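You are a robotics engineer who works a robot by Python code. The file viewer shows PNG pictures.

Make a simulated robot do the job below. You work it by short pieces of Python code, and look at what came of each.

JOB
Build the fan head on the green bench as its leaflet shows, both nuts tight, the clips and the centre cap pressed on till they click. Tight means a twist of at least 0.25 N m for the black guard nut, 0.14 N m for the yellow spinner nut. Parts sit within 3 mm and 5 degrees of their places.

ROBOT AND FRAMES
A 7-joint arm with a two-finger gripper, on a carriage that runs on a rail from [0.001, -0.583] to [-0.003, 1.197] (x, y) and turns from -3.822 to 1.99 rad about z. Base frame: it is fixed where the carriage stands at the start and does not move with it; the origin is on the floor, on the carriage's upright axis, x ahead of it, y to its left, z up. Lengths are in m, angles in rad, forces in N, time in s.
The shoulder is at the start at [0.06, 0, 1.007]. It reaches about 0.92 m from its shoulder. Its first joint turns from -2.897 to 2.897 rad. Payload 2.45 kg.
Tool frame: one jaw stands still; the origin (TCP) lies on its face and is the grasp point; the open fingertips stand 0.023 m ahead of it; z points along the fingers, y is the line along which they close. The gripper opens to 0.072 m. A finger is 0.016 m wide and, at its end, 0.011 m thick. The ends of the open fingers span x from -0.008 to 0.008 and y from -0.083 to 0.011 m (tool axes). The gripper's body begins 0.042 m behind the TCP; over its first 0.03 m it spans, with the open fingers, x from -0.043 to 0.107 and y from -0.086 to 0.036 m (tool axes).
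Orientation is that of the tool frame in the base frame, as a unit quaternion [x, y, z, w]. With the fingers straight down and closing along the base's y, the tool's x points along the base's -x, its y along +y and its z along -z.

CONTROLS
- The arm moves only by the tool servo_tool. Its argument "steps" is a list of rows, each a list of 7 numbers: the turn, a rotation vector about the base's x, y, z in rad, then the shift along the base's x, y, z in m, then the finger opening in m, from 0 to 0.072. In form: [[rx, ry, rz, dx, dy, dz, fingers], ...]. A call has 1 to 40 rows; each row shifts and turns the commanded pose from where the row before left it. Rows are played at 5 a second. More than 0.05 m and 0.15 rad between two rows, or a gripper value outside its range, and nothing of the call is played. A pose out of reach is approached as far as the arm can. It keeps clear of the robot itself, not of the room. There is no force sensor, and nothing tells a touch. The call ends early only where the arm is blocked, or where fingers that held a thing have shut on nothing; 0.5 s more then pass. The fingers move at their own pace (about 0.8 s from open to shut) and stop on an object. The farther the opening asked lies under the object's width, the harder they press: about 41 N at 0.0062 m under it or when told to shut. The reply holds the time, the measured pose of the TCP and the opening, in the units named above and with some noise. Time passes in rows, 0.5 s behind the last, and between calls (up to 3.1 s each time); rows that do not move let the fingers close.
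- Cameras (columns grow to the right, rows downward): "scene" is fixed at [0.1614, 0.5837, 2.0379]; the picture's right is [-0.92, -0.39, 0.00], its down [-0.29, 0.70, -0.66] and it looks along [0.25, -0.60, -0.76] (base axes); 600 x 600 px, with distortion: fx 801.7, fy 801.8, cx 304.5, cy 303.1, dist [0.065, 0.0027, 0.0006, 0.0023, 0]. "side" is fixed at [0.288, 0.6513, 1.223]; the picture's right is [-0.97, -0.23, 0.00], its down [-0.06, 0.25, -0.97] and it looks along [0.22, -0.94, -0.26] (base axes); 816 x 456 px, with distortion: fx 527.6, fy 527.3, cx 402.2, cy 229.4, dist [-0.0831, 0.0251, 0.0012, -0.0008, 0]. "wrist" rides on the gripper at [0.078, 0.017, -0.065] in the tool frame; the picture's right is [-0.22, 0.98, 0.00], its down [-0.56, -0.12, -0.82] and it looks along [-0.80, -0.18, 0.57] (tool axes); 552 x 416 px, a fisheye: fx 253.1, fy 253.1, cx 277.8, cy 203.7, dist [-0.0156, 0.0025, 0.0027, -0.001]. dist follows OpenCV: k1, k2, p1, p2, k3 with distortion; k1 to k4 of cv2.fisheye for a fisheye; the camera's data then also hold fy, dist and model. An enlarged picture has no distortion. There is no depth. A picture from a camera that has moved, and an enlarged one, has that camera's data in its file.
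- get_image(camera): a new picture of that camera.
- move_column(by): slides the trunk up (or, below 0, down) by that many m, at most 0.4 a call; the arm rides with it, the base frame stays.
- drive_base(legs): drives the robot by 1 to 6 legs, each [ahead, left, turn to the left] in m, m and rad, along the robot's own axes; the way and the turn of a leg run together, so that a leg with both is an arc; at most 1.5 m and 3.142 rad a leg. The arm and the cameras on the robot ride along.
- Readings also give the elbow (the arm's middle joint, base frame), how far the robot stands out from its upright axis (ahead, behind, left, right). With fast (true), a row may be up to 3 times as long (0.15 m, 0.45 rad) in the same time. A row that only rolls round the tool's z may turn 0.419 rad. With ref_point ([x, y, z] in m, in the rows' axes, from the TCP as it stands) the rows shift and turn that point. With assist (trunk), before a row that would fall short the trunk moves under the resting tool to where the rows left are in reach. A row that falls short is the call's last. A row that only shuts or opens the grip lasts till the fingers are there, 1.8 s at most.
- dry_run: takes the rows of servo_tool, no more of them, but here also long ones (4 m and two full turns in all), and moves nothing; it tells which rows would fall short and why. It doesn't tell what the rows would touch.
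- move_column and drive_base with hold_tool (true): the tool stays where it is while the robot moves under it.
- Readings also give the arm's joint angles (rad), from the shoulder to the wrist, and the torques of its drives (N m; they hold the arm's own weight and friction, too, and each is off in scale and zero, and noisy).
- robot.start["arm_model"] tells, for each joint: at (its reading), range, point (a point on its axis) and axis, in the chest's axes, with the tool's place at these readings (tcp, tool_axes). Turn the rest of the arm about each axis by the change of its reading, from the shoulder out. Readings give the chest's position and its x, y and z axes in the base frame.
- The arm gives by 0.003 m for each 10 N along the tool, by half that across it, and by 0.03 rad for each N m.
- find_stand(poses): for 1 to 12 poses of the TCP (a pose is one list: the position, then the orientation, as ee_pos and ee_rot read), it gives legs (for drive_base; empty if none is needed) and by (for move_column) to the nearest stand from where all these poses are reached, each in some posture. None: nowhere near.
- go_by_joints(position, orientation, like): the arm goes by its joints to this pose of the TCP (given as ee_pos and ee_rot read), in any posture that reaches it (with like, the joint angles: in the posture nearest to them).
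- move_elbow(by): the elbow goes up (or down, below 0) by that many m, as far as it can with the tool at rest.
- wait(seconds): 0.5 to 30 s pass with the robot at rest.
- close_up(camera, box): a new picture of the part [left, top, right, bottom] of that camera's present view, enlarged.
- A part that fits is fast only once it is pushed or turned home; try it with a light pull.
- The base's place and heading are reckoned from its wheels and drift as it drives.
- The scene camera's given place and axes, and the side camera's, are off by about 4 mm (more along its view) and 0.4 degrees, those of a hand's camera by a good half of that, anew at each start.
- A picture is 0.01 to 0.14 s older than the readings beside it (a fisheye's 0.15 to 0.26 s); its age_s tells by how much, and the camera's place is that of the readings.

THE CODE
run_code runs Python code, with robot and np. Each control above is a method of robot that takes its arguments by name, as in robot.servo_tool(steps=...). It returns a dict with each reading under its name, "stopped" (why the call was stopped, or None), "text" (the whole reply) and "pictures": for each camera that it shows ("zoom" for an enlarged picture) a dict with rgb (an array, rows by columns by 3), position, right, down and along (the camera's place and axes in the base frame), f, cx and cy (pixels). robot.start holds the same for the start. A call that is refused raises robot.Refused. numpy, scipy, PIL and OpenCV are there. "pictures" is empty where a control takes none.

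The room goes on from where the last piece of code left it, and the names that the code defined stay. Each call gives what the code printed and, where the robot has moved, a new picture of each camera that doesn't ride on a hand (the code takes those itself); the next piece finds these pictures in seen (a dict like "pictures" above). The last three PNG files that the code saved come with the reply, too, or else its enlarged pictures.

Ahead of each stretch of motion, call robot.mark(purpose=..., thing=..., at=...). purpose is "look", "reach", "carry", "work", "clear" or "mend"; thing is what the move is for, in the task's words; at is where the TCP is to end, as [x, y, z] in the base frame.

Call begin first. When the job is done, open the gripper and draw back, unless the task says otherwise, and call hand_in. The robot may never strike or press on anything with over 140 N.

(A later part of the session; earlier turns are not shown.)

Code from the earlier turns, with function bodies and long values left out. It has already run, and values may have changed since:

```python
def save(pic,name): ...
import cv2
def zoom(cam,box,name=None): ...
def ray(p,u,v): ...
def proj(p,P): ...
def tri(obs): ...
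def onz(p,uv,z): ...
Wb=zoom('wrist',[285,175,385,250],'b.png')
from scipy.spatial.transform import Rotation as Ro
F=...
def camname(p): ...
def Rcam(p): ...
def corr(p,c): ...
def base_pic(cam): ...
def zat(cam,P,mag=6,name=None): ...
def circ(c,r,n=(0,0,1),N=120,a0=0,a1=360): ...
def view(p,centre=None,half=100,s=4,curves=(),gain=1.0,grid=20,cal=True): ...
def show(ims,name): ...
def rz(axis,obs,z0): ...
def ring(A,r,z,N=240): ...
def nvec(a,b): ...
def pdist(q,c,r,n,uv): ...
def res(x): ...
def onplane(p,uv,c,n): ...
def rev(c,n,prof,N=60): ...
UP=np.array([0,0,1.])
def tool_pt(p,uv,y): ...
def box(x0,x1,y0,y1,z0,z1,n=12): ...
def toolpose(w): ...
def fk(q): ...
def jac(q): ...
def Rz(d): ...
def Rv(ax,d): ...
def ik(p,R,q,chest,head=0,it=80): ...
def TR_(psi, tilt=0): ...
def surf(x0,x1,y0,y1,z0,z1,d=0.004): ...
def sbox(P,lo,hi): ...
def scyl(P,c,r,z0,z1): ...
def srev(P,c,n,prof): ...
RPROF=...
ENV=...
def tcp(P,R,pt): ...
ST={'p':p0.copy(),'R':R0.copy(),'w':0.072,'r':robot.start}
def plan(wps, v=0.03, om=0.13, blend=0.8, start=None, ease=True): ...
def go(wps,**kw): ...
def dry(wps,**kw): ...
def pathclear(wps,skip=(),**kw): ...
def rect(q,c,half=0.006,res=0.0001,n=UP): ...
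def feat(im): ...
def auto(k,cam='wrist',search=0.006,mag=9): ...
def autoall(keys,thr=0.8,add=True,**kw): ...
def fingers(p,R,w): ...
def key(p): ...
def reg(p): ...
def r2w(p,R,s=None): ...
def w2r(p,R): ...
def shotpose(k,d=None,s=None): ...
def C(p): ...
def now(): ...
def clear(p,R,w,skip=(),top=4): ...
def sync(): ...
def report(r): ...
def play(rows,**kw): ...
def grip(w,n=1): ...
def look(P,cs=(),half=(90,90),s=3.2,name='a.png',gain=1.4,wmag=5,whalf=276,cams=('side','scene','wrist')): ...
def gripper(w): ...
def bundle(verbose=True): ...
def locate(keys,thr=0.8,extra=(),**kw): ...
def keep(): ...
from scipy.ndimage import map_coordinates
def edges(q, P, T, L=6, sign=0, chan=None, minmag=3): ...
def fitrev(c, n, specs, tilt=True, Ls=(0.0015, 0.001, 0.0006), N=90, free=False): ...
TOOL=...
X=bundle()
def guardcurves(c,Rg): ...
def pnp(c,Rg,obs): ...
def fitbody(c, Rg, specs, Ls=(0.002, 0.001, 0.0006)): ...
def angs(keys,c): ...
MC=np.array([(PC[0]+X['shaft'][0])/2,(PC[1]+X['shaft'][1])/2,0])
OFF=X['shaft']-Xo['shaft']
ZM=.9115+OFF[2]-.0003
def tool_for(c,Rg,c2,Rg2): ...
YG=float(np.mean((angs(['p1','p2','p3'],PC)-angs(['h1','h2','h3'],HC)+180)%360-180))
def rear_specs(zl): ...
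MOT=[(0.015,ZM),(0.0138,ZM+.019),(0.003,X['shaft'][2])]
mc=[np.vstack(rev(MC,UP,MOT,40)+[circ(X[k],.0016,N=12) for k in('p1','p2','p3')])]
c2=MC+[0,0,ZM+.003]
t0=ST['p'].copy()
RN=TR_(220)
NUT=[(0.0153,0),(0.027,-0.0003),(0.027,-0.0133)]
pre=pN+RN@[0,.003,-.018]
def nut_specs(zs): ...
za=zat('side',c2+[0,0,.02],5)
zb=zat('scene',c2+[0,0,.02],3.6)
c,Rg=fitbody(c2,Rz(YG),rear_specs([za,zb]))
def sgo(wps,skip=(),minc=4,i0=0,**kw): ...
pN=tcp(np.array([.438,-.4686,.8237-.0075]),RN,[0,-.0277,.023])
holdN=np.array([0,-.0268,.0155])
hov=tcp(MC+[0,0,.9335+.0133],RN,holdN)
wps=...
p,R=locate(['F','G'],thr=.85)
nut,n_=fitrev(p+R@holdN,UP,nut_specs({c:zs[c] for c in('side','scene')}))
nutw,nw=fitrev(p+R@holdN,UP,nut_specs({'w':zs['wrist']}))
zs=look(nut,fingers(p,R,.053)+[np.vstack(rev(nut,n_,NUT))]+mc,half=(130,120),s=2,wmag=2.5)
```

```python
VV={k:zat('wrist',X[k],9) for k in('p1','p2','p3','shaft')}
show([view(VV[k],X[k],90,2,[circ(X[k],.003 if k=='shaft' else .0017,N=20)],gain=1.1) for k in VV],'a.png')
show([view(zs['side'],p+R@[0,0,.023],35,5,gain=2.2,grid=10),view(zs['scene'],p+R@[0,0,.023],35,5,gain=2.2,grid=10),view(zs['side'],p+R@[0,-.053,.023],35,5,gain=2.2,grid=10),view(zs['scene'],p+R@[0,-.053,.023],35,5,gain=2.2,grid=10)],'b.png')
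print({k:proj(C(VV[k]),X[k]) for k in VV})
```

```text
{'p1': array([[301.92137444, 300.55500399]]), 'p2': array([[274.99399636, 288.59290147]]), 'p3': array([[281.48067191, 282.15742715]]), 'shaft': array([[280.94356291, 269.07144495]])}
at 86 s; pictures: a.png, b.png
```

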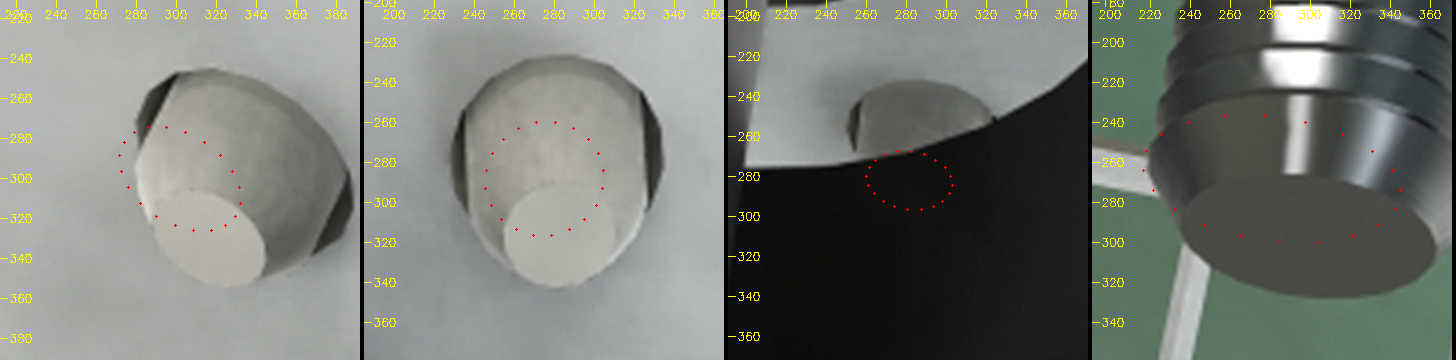

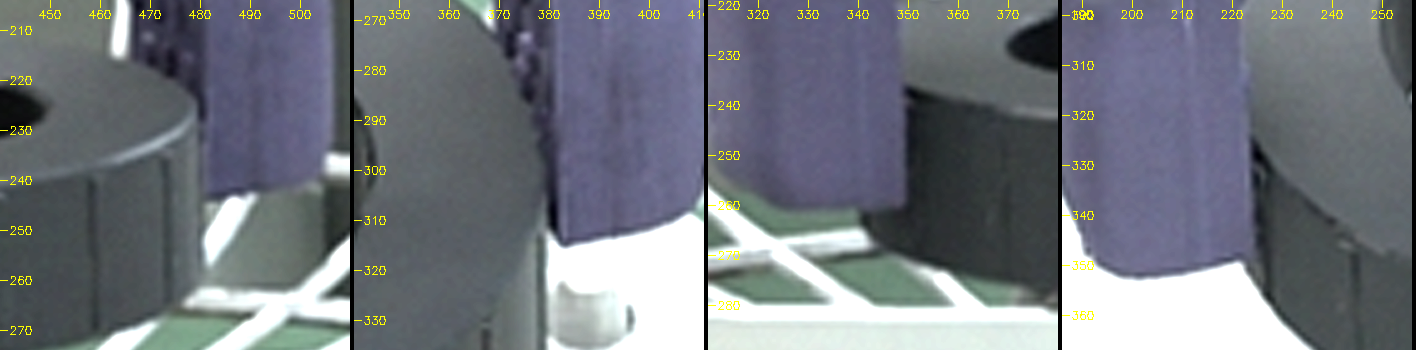

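```python
k=reg(base_pic('wrist'))
F['p1'].append((VV['p1'],(316,330)));F['p2'].append((VV['p2'],(282,316)));F['shaft'].append((VV['shaft'],(300,297)))
F['shaft']=[o for o in F['shaft'] if o[0] is not Wb]
F['nutH']=[(zs['side'],tuple(proj(C(zs['side']),nut)[0])),(zs['scene'],tuple(proj(C(zs['scene']),nut)[0])),(zs['wrist'],tuple(proj(C(zs['wrist']),nutw)[0]))]
TOOL+=[(zs['side'],(480.7,243.7),k,[-.008,0,0],.0002),(zs['scene'],(381.8,315),k,[-.008,0,0],.0002),(zs['side'],(349.5,260.3),k,[-.008,-.0532,0],.0003),(zs['scene'],(222,349),k,[-.008,-.0532,0],.0003)]
X=bundle(False);print([np.round(X[k],4) for k in('p1','p2','p3','nutH')])
PC=(X['p1']+X['p2']+X['p3'])/3;print(PC);MC=np.array([(PC[0]+X['shaft'][0])/2,(PC[1]+X['shaft'][1])/2,0])
p,R=now()
nut,n_=fitrev(X['nutH'],UP,nut_specs(zs),free=True);print((nut-MC)*1000,R.T@(nut-p),(p-ST['p'])*1000,np.degrees(Ro.from_matrix(R@ST['R'].T).as_rotvec()))
mc=[np.vstack(rev(MC,UP,MOT,40)+[circ(X[k],.0016,N=12) for k in('p1','p2','p3')])]
cs=fingers(p,R,.053)+[np.vstack(rev(nut,n_,NUT))]+mc
show([view(zs['wrist'],None,276,1.6,cs,gain=1.8,grid=50),view(zs['scene'],nut,100,3.2,cs,gain=1.8)],'a.png')
```

```text
cost 77.1 n 476 tipz 0.0227 {'scene': ([0.12, 0.15, -0.35], [4.0, 3.4, 0.7]), 'side': ([-0.11, 0.09, 0.01], [1.3, 1.7, -0.6]), 'wrist': ([0.1, 0.05, 0.13], [0.5, 2.1, -0.4])}
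 shot [ 0.09 -0.03  0.14] [ 0.1  1.5 -0.1]
 shot [ 0.01 -0.03 -0.04] [-1.2 -1.   0.4]
 shot [-0.1   0.08  0.  ] [ 0.7 -0.2 -0.5]
 shot [-0.03 -0.08 -0.14] [-0.2 -0.4  0.3]
 stands {0: [0.0, 0.0, 0.0], 1: [0.1, -0.1, -2.6]} shaft [ 0.6804 -0.4567  0.9796]
[array([ 0.7175, -0.4569,  0.9168]), array([ 0.662 , -0.4889,  0.9167]), array([ 0.6616, -0.4247,  0.9167]), array([ 0.6799, -0.4571,  0.9473])]
[ 0.68033373 -0.45683243  0.91673141]
fit [ 0.6798 -0.457   0.9473] tilt deg [0.13 0.21] dr 0.01 median res mm 0.198 n 568
[-5.29728408e-01 -2.44391404e-01  9.47339272e+02] [-0.00124748 -0.02625766  0.0145383 ] [ 0.05229006 -0.67437737 -0.26546556] [-0.29401528  0.19522443 -0.22102782]
at 86 s; pictures: a.png
```

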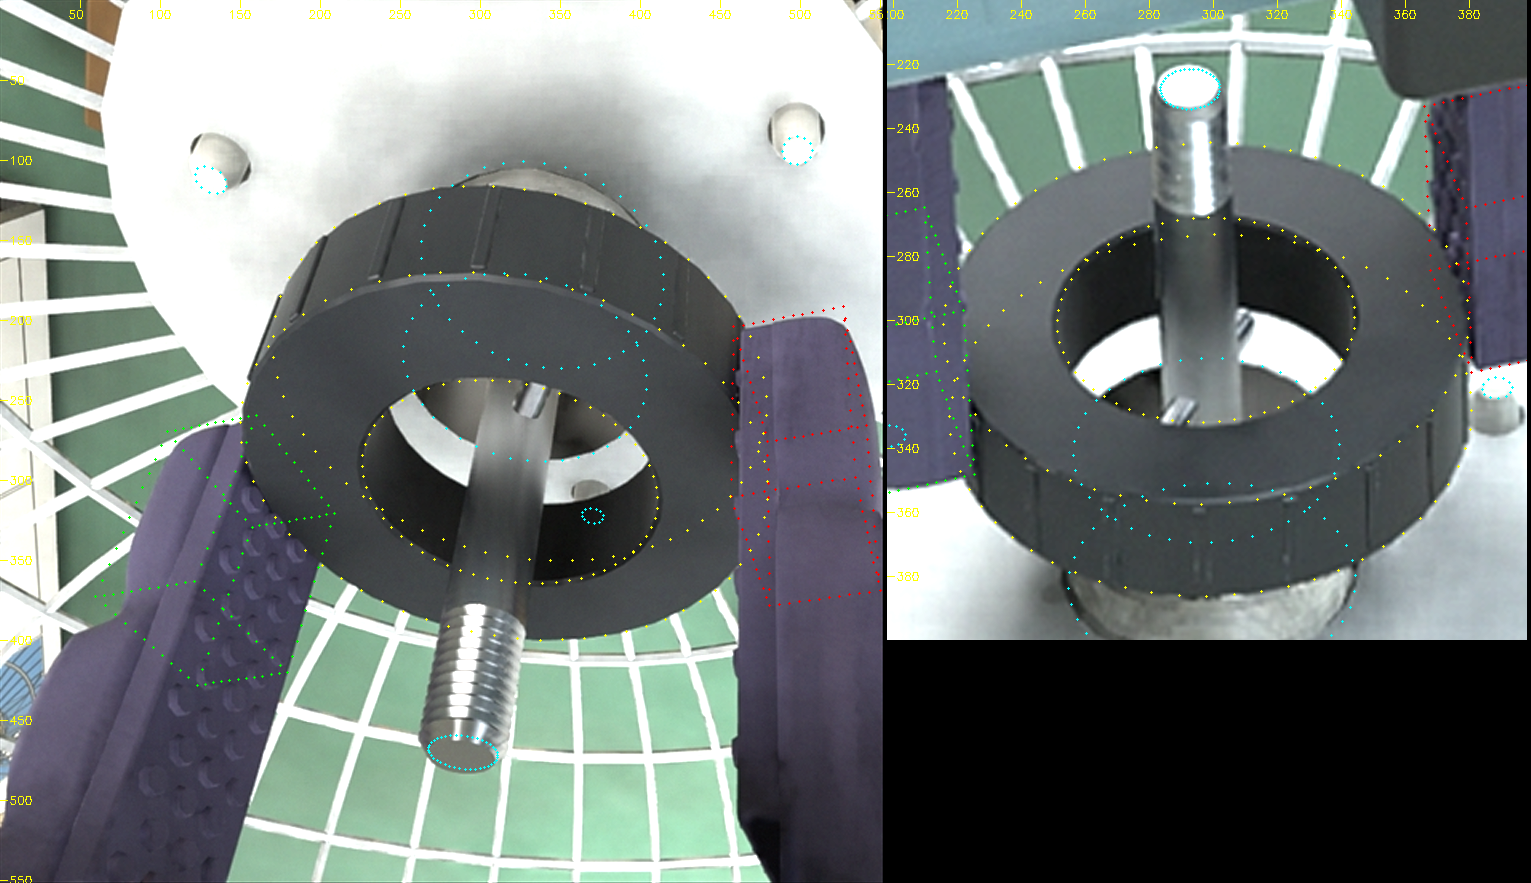

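```python
sync();holdN=np.array([-.0011,-.0263,.0146]);ZM=.9102
def at_nut(psi,ztop,h=None): R=TR_(psi);return tcp(MC+[0,0,ztop],R,holdN if h is None else h),R
go([(*at_nut(220,.9445),None,.002),(*at_nut(220,.9375),None,.002)],blend=.5)
def nutpose(z0,name='a.png'):
    P=MC+[0,0,z0];zs={c:zat(c,P,3 if c=='wrist' else 6) for c in('side','scene','wrist')}
    sp=[(zs['scene'],.0153,0,'all'),(zs['scene'],.027,-.0133,'near'),(zs['scene'],.027,0,'far'),(zs['side'],.0153,0,'all'),(zs['side'],.027,0,'far')]
    best=[]
    for dz in np.arange(-.003,.0071,.0001):
        sc=0
        for z,r,h,part in sp:
            q=C(z);g=z.setdefault('g',np.hypot(*np.gradient(cv2.GaussianBlur(np.log(z['rgb'].mean(2)+15),(0,0),1))));Pc=circ(P+[0,0,dz+h],r,N=90);fa=((Pc-P)*(q['position']-Pc))[:,:2].sum(1)
            m=np.ones(90,bool) if part=='all' else fa>0 if part=='near' else fa<0;uv=proj(q,Pc[m]);sc+=np.minimum(map_coordinates(g,[uv[:,1],uv[:,0]],order=1),.25).sum()
        best.append((sc,dz))
    zt=z0+max(best)[1];print('nut top z',round(zt,4),'commanded',round(z0,4))
    cs=[np.vstack(rev(MC+[0,0,zt],UP,NUT))]
    show([view(zs['side'],P,(110,100),2.2,cs,gain=1.6),view(zs['scene'],P,(110,100),2.2,cs,gain=1.6),view(zs['wrist'],None,276,.8,gain=1.6,grid=50)],name);return zt
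nutpose(.9375)
```

```text
sync [ 0.1 -0.7 -0.3] [-0.29  0.2  -0.22]
t 88.0 stop None pos [ 0.6616 -0.4743  0.952 ] err mm [0.6 0.5 0.8] [ 0.6  0.2 -0.1] rot [-0.19  0.15  0.32] w 0.0523 
  q [0.363, 0.831, 0.592, 1.377, -0.843, 1.274, -2.323] tau [0.75, -30.1, 3.84, -4.94, 0.06, -0.36, 0.06] chest z 1.0072
nut top z 0.9375 commanded 0.9375
at 88 s; pictures: scene, side, a.png
```

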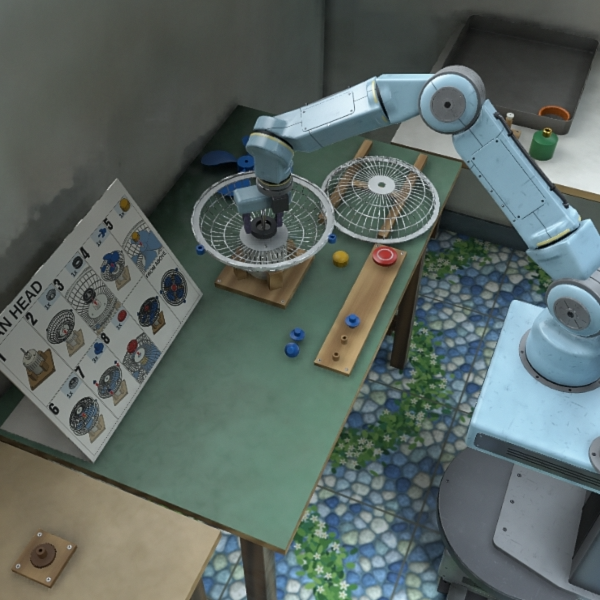

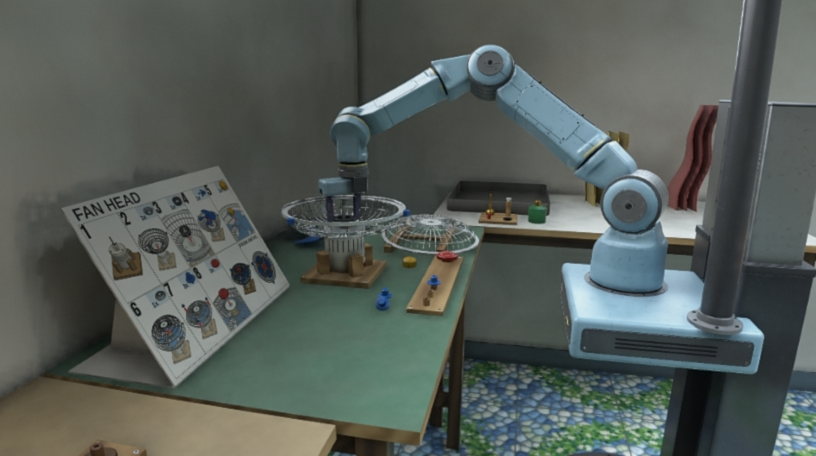

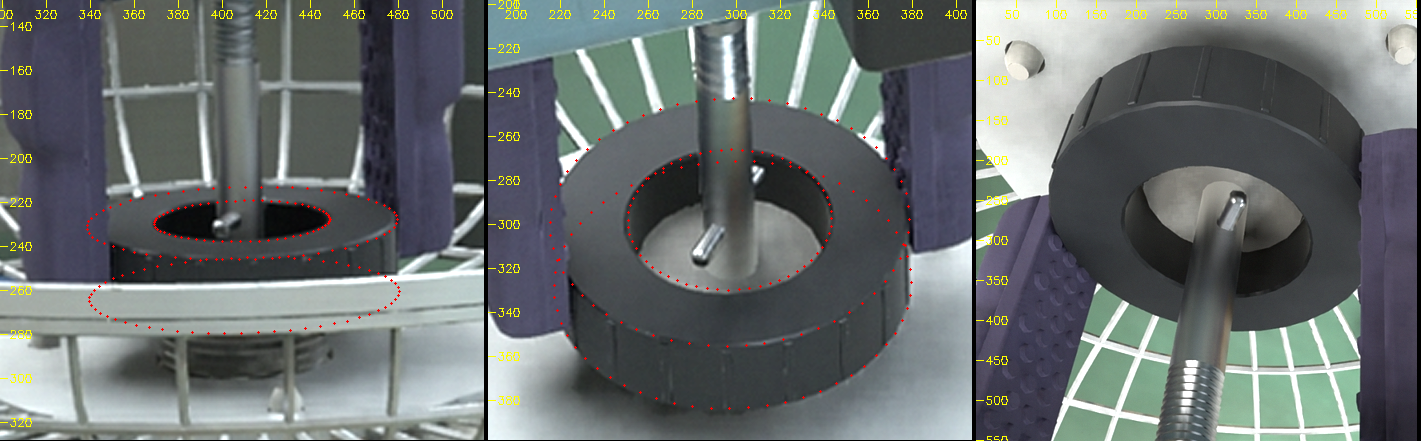

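```python
go([(*at_nut(220,.932),None,.002)],blend=.4)
zt=nutpose(.932)
if zt<.9326:
    go([(*at_nut(220,.9285),None,.002)],blend=.4);zt=nutpose(.9285,'b.png')
```

```text
t 89.2 stop None pos [ 0.6623 -0.474   0.947 ] err mm [-0.3  0.8  0.1] [1.4 0.5 0.4] rot [-0.15  0.08  0.32] w 0.0523 
  q [0.363, 0.838, 0.59, 1.382, -0.843, 1.262, -2.316] tau [0.33, -27.42, 3.25, -4.58, 0.19, -0.43, 0.07] chest z 1.0072
nut top z 0.9325 commanded 0.932
t 90.3 stop None pos [ 0.6612 -0.4737  0.944 ] err mm [ 0.9 -0.1  1.1] [0.3 0.8 0.9] rot [-0.15 -0.14  0.25] w 0.0523 
  q [0.363, 0.841, 0.588, 1.386, -0.841, 1.25, -2.309] tau [-0.17, -28.05, 3.24, -4.53, 0.07, -0.24, -0.04] chest z 1.0072
nut top z 0.9326 commanded 0.9285
at 90 s; pictures: scene, side, a.png, b.png
```

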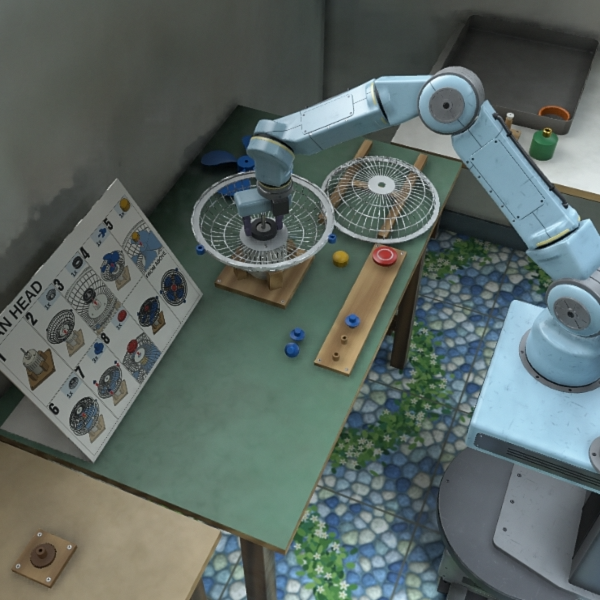

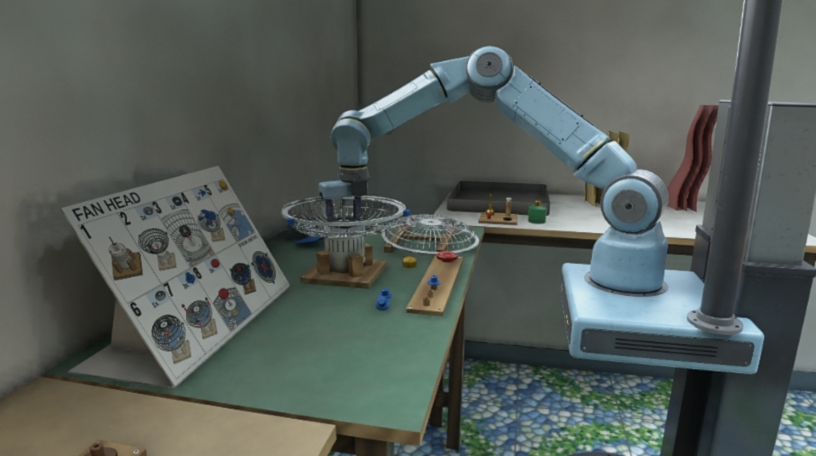

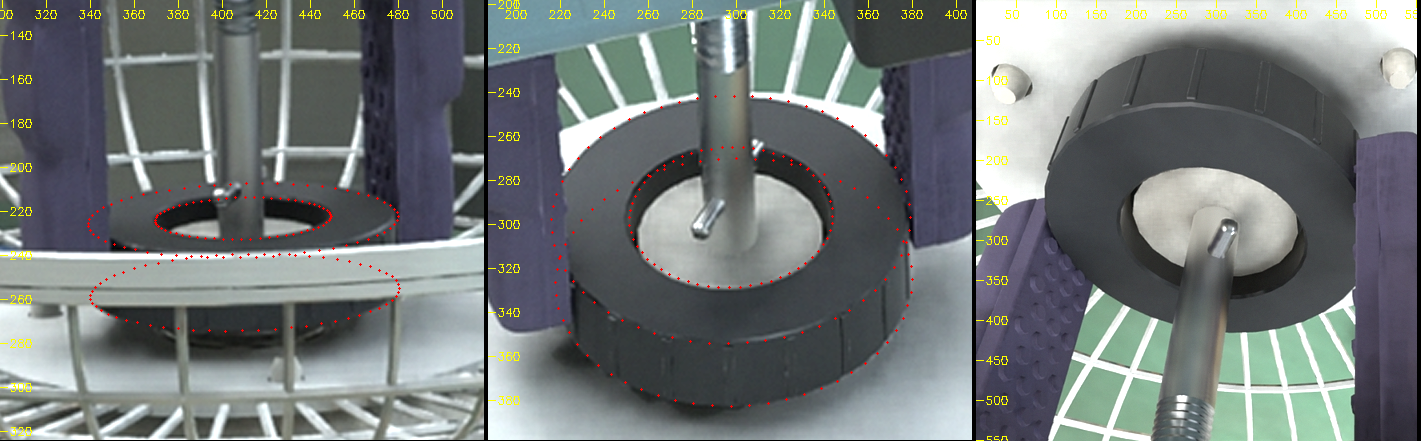

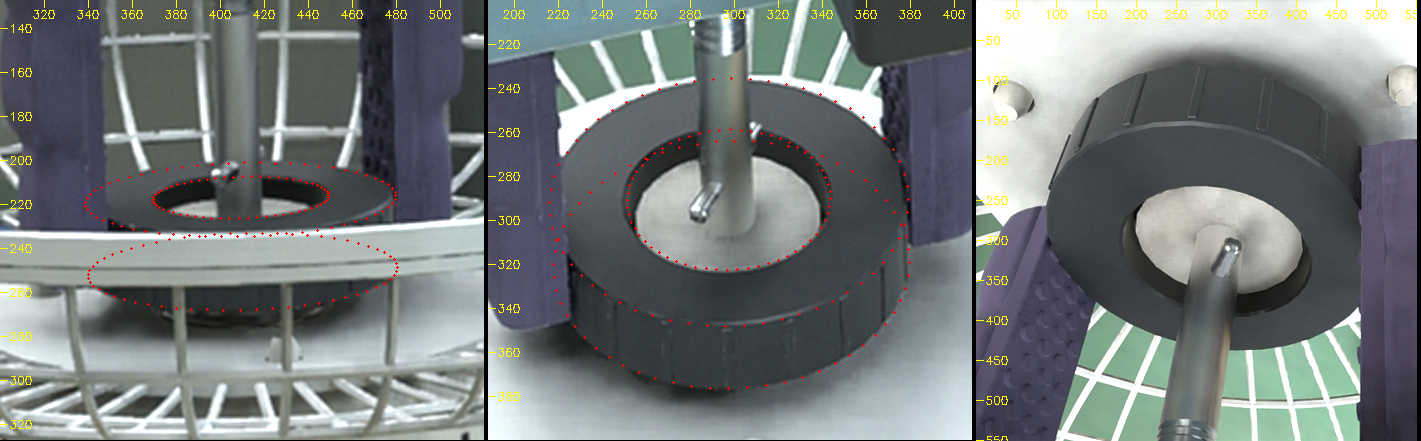

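```python
def arc(deg,dz=0,w=None,axis=None,om=.145,ramp=2.5):
    axis=MC if axis is None else axis;a=np.radians(abs(deg));n=int(np.ceil(a/om+ramp-.5));i=np.arange(n)+.5
    while True:
        i=np.arange(n)+.5;v=np.minimum(1,np.minimum(i,n-i)/ramp)
        if a*v.max()/v.sum()<=om:break
        n+=1
    s=np.r_[0,np.cumsum(v)/v.sum()];P=[axis+Rz(deg*t)@(ST['p']-axis)+[0,0,dz*t] for t in s]
    return [[0,0,float(np.radians(deg)*(s[j+1]-s[j])),*map(float,P[j+1]-P[j]),ST['w'] if w is None else w] for j in range(n)]
def wz(name=None,box=(150,60,310,190)): return zoom('wrist',box,name)
def psi(): return np.degrees(np.arctan2(ST['R'][1,1],ST['R'][0,1]))
w_a=wz()
robot.mark(purpose='work',thing='black guard nut',at=at_nut(-85,.926)[0].tolist())
play(arc(-110,-.0003))
w_b=wz();zt=nutpose(.930)
show([view(w,None,276,1.2,gain=2,grid=50) for w in(w_a,w_b)],'b.png')
```

```text
t 93.8 stop None pos [ 0.6709 -0.4323  0.9427] err mm [ 0.8 -0.9  0.2] [ 0.5  0.2 -0.1] rot [-0.17 -0.16  0.4 ] w 0.0523 
  q [0.061, 0.796, 0.169, 1.344, -0.473, 1.187, -0.545] tau [-0.38, -30.8, 0.54, -5.42, 0.09, 0.08, 0.17] chest z 1.0072
nut top z 0.932 commanded 0.93
at 94 s; pictures: scene, side, a.png, b.png
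```

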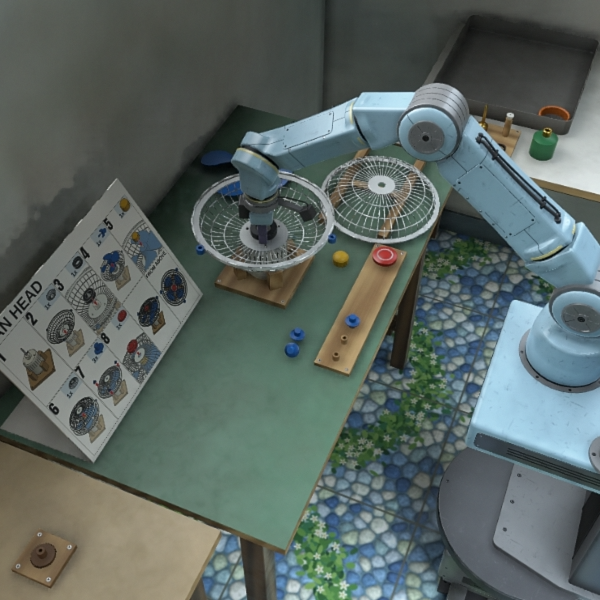

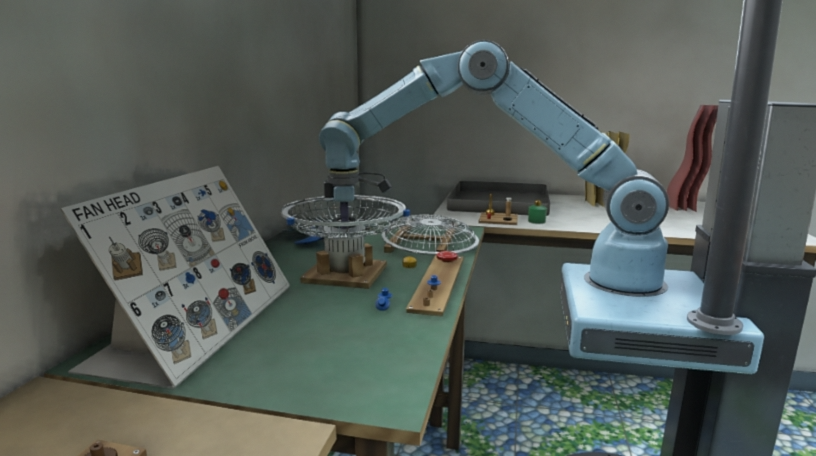

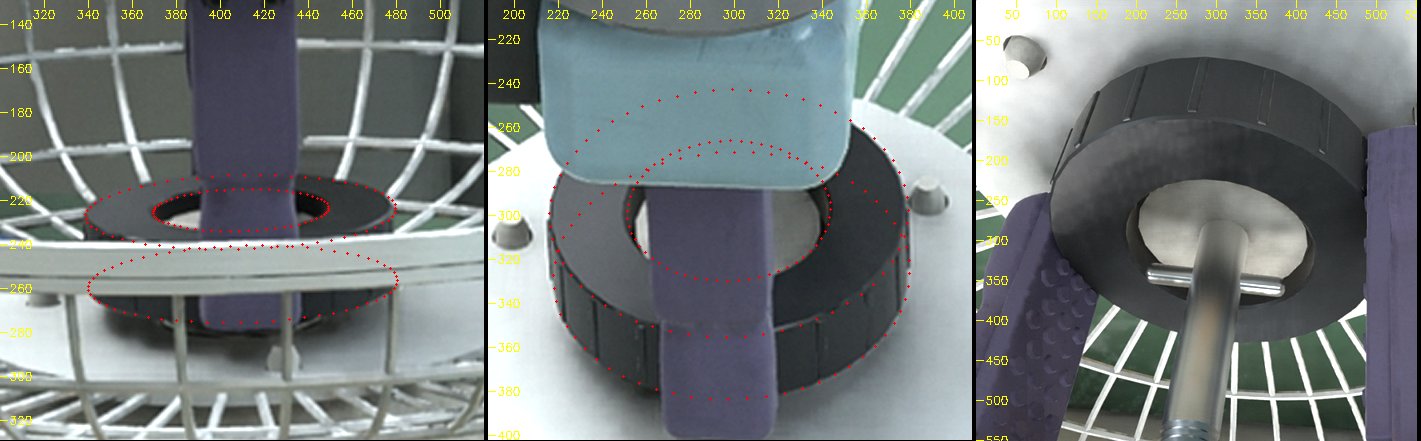

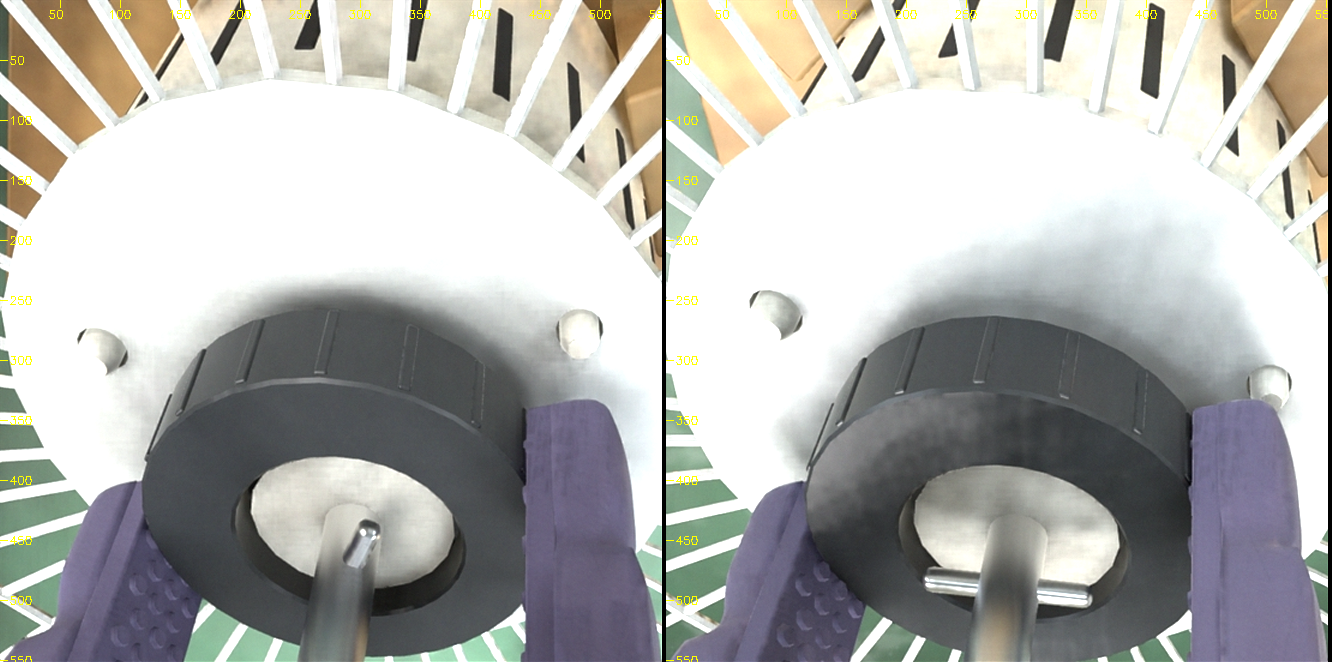

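```python
print(ST['r']["joints allow a turn about the tool's z of"])
rows=arc(-195,-.0005);print(len(rows),robot.dry_run(steps=rows)['text'])
play(rows)
w_a=wz();zt=nutpose(.929)
show([view(w,None,276,1.2,gain=2,grid=50) for w in(w_b,w_a)],'b.png');print(ST['r']["joints allow a turn about the tool's z of"],psi())
```

```text
[5.236, -2.793]
26 every row is in reach
t 99.2 stop None pos [ 0.6839 -0.4829  0.9433] err mm [ 0.5  0.3 -0.2] [ 0.1 -0.1  1. ] rot [ 0.25 -0.03  0.28] w 0.0523 
  q [-0.297, 0.92, -0.679, 1.269, 0.201, 1.356, 2.243] tau [0.43, -31.69, -5.59, -4.08, -0.17, 0.13, -0.01] chest z 1.0073
nut top z 0.9308 commanded 0.929
[1.92, -5.934] -85.00000000000001
at 99 s; pictures: scene, side, a.png, b.png
```

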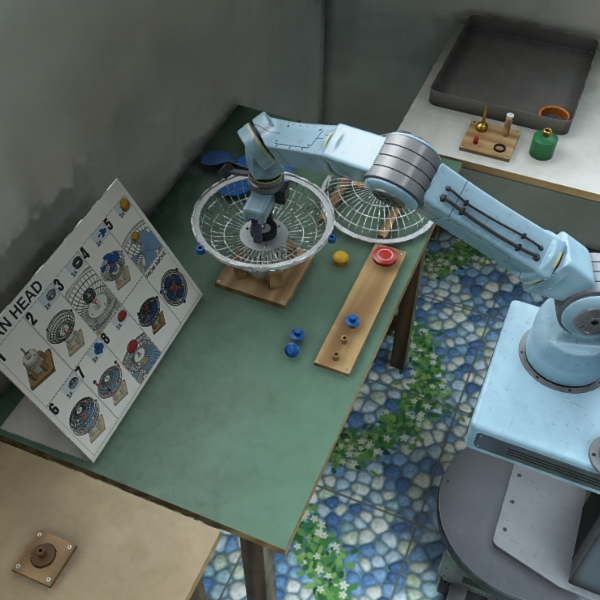

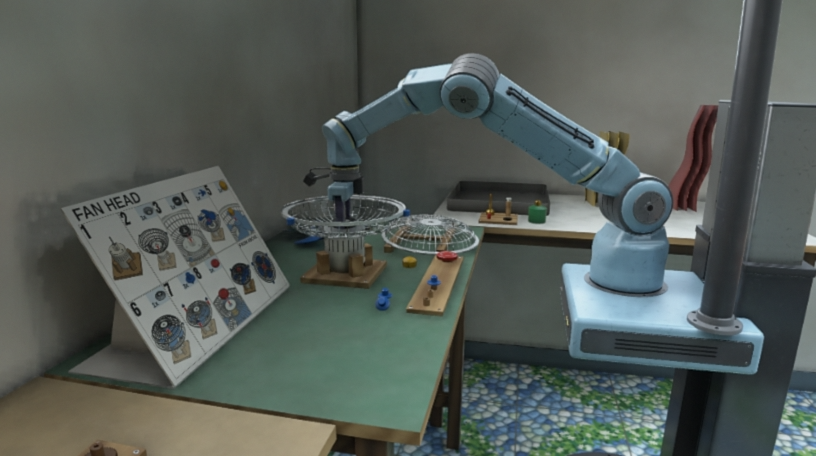

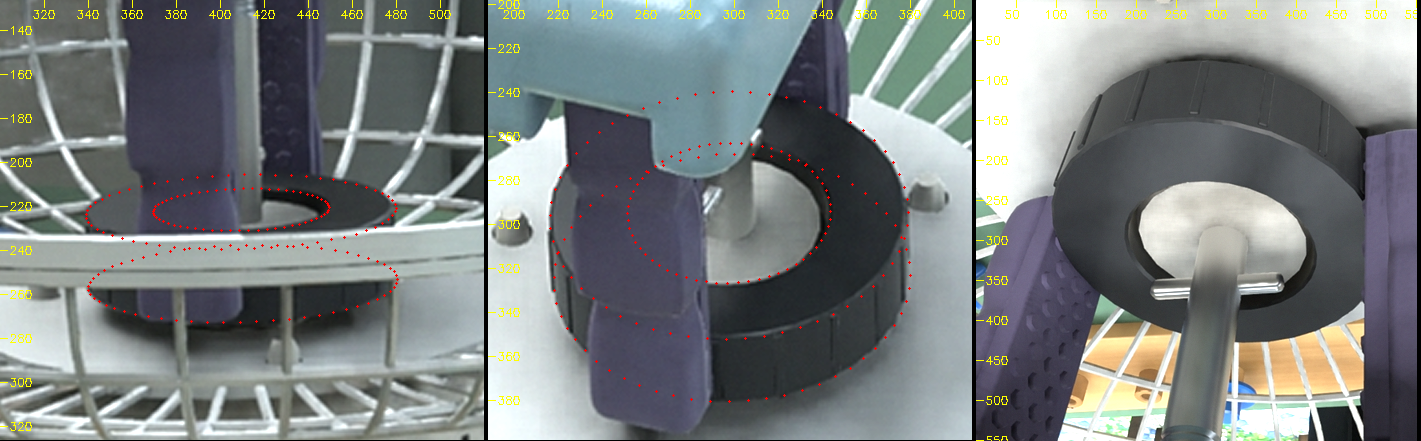

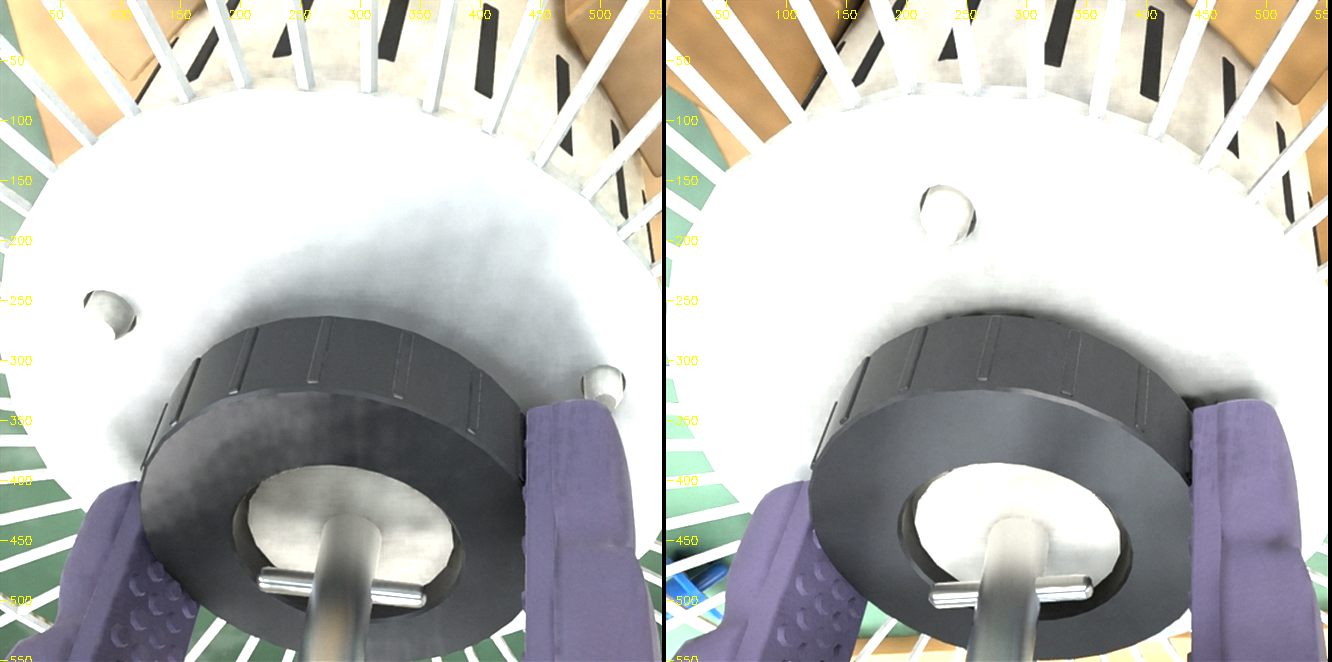

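```python
play(arc(-45,0))
def swing_back(deg,wopen,gap,dz=0,om=.22):
    rows=grip(wopen)+[[0,0,0,*map(float,ST['R']@[0,gap,0]),wopen]]
    p_,w_=ST['p'].copy(),ST['w'];ST['p']=p_+ST['R']@[0,gap,0];ST['w']=wopen;rows+=arc(deg,dz,om=om,ramp=3);ST['p'],ST['w']=p_,w_
    print(len(rows),robot.dry_run(steps=rows)['text']);return rows
rows=swing_back(390,.062,.0045)
play(rows,fast=True)
zt=nutpose(.929);print(psi(),ST['r']["joints allow a turn about the tool's z of"])
```

```text
t 101.1 stop None pos [ 0.666  -0.4769  0.9441] err mm [0.2 0.3 2.1] [1.7 0.7 1.8] rot [ 0.14 -0.16  0.16] w 0.0523 
  q [-0.459, 0.983, -0.977, 1.374, 0.419, 1.44, 2.829] tau [0.83, -30.28, -7.1, -3.7, -0.08, 0.07, 0.05] chest z 1.0069
36 every row is in reach
t 109.0 stop None pos [ 0.6764 -0.4867  0.9442] err mm [ 1.4 -0.3  0.8] [0.3 0.6 1.9] rot [-0.02 -0.15  0.48] w 0.062 
  q [0.424, 0.909, 0.707, 1.309, -0.977, 1.339, -3.012] tau [0.27, -30.5, 4.67, -5.09, 0.1, -0.04, -0.04] chest z 1.0076
nut top z 0.9308 commanded 0.929
-100.00000000000007 [6.283, 0.0]
at 109 s; pictures: scene, side, a.png
```

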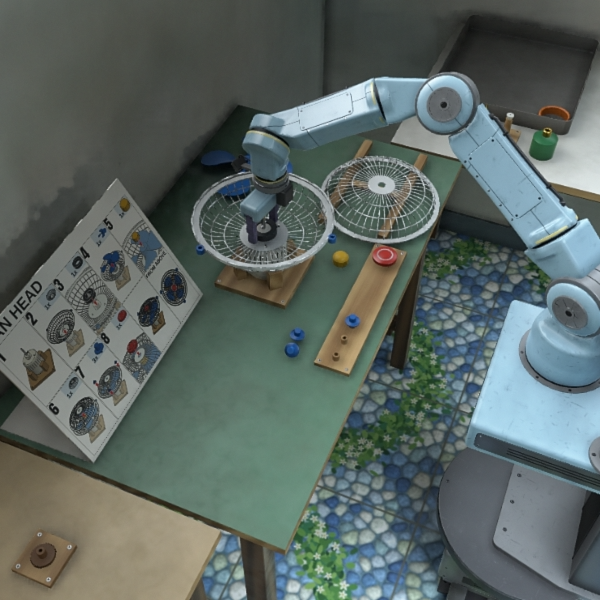

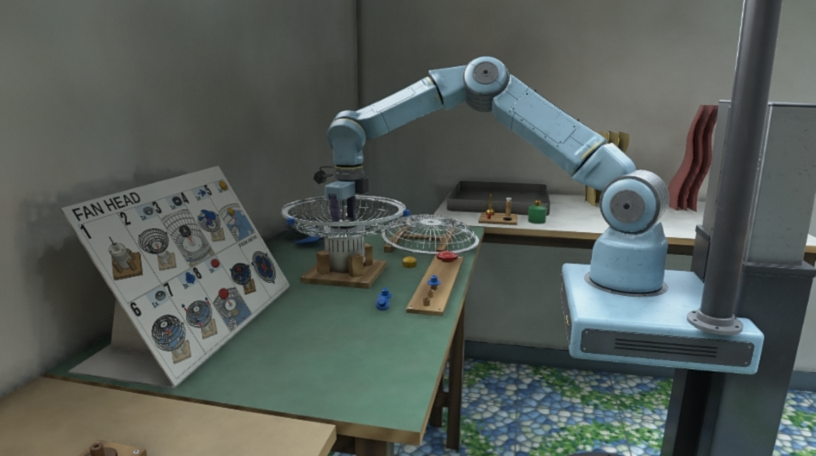

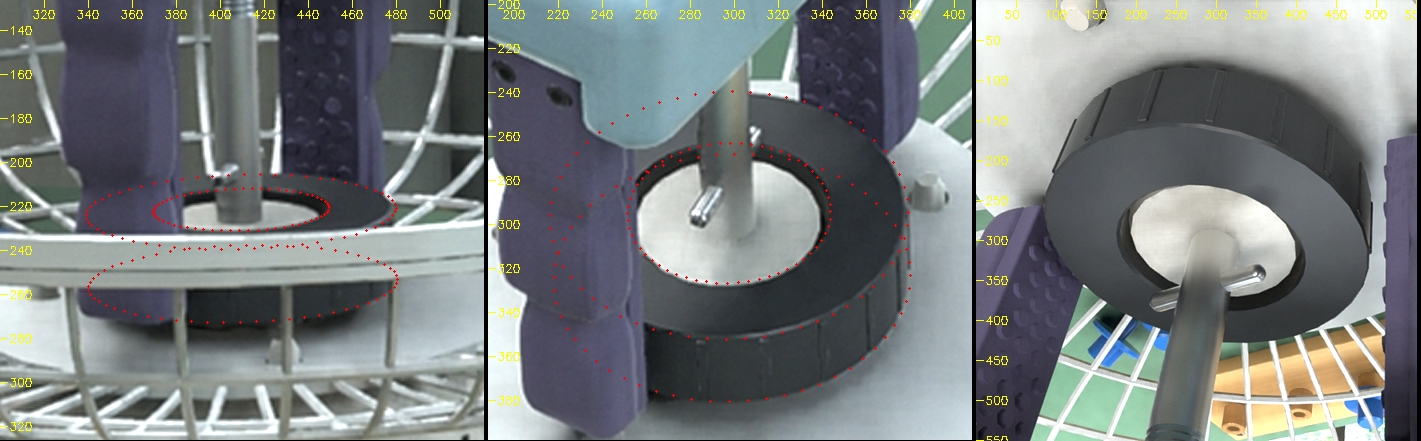

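```python
holdN=np.array([-.0008,-.0262,.0146])
p_,R_=at_nut(260,.9308);p_[2]=ST['p'][2]+.0005
play(plan([(p_,None,None,.003)],blend=.4)[0]+grip(.0503))
w_a=wz()
play(arc(-190,-.0009));w_b=wz();zt=nutpose(.928)
show([view(w,None,276,1.2,gain=2,grid=50) for w in(w_a,w_b)],'b.png')
```

```text
t 110.3 stop None pos [ 0.6772 -0.4822  0.943 ] err mm [1.4 0.1 1.1] [0.6 0.5 0.2] rot [ 0.04 -0.1   0.39] w 0.0522 
  q [0.415, 0.909, 0.705, 1.311, -0.977, 1.339, -3.004] tau [0.07, -30.71, 4.29, -4.93, 0.1, -0.12, -0.03] chest z 1.0075
t 115.8 stop None pos [ 0.6896 -0.4322  0.9424] err mm [ 1.  -1.5  0.5] [ 1.  -0.4  0.5] rot [0.13 0.05 0.44] w 0.0522 
  q [-0.012, 0.838, 0.038, 1.246, -0.374, 1.246, 0.047] tau [-0.18, -35.11, 0.01, -5.34, 0.06, 0.23, 0.09] chest z 1.0067
nut top z 0.9301 commanded 0.928
at 116 s; pictures: scene, side, a.png, b.png
```

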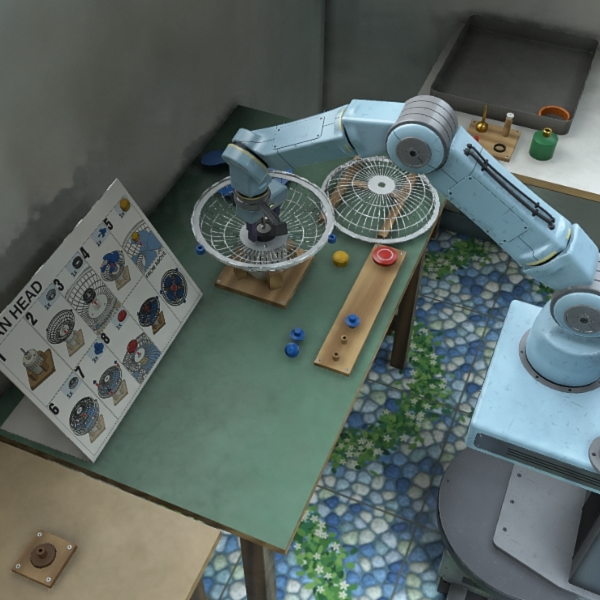

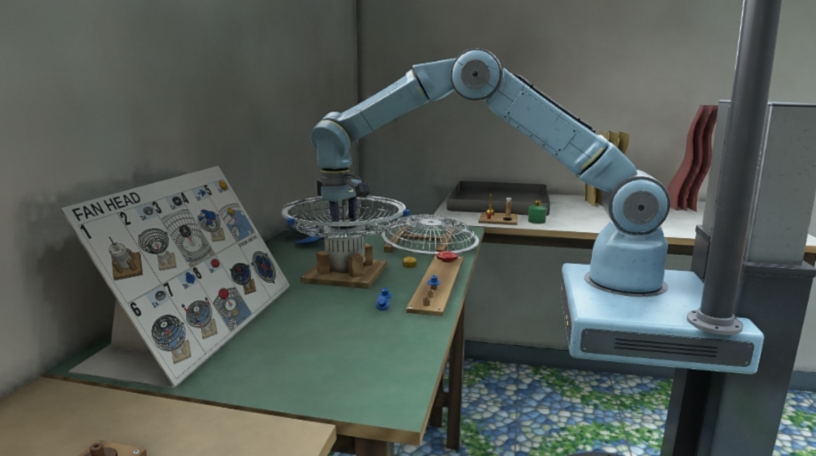

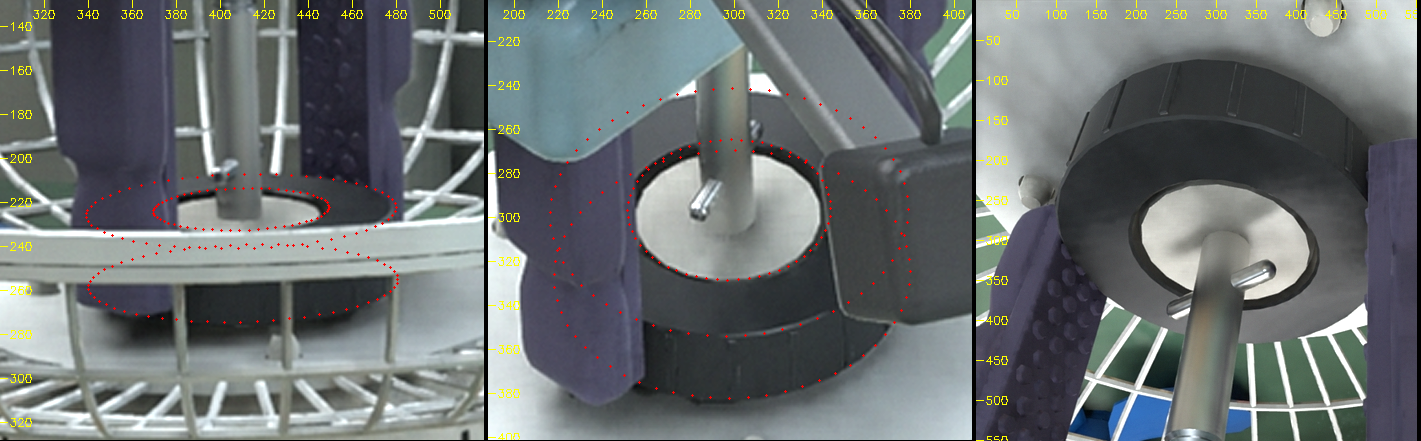

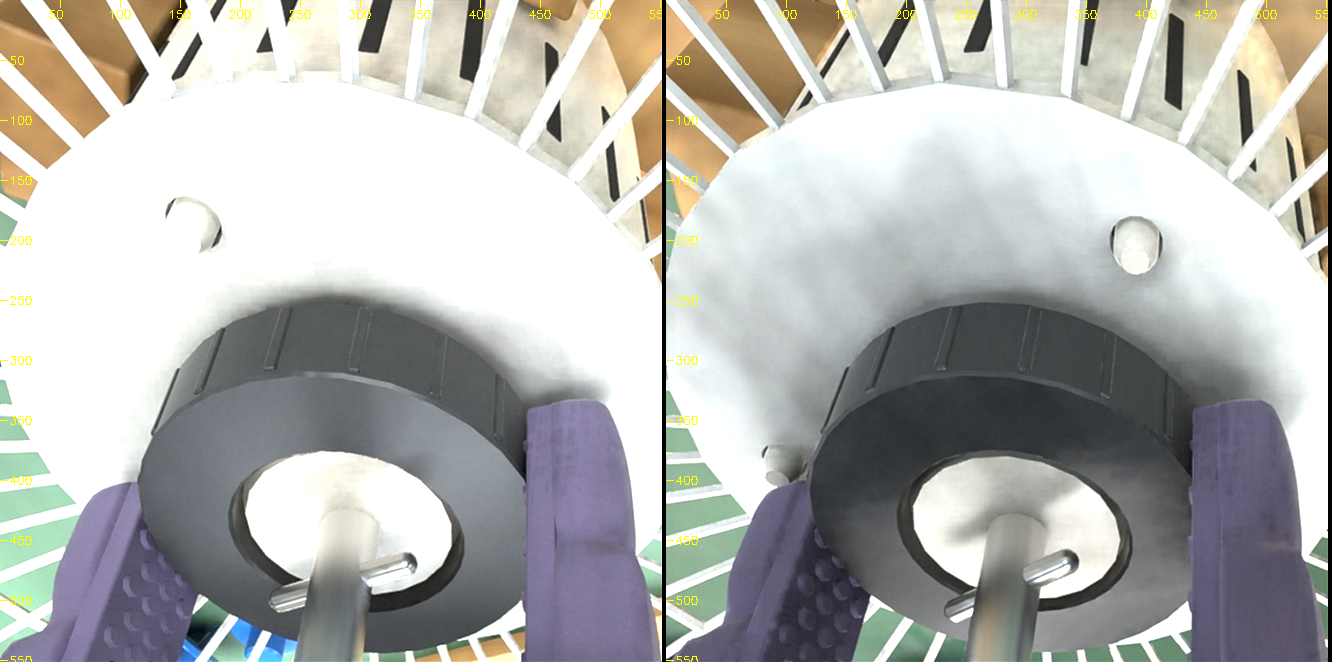

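```python
play(arc(-195,-.001));w_a=wz();zt=nutpose(.928)
show([view(w,None,276,1.2,gain=2,grid=50) for w in(w_b,w_a)],'b.png')
```

```text
t 121.3 stop None pos [ 0.666  -0.4788  0.9426] err mm [1.5 1.5 1.5] [-0.  -0.1  1.7] rot [-0.11 -0.05  0.02] w 0.0522 
  q [-0.403, 0.935, -0.848, 1.365, 0.33, 1.368, 2.838] tau [1.91, -32.38, -6.36, -4.17, -0.17, -0.19, -0.05] chest z 1.0066
nut top z 0.9285 commanded 0.928
at 121 s; pictures: scene, side, a.png, b.png
```

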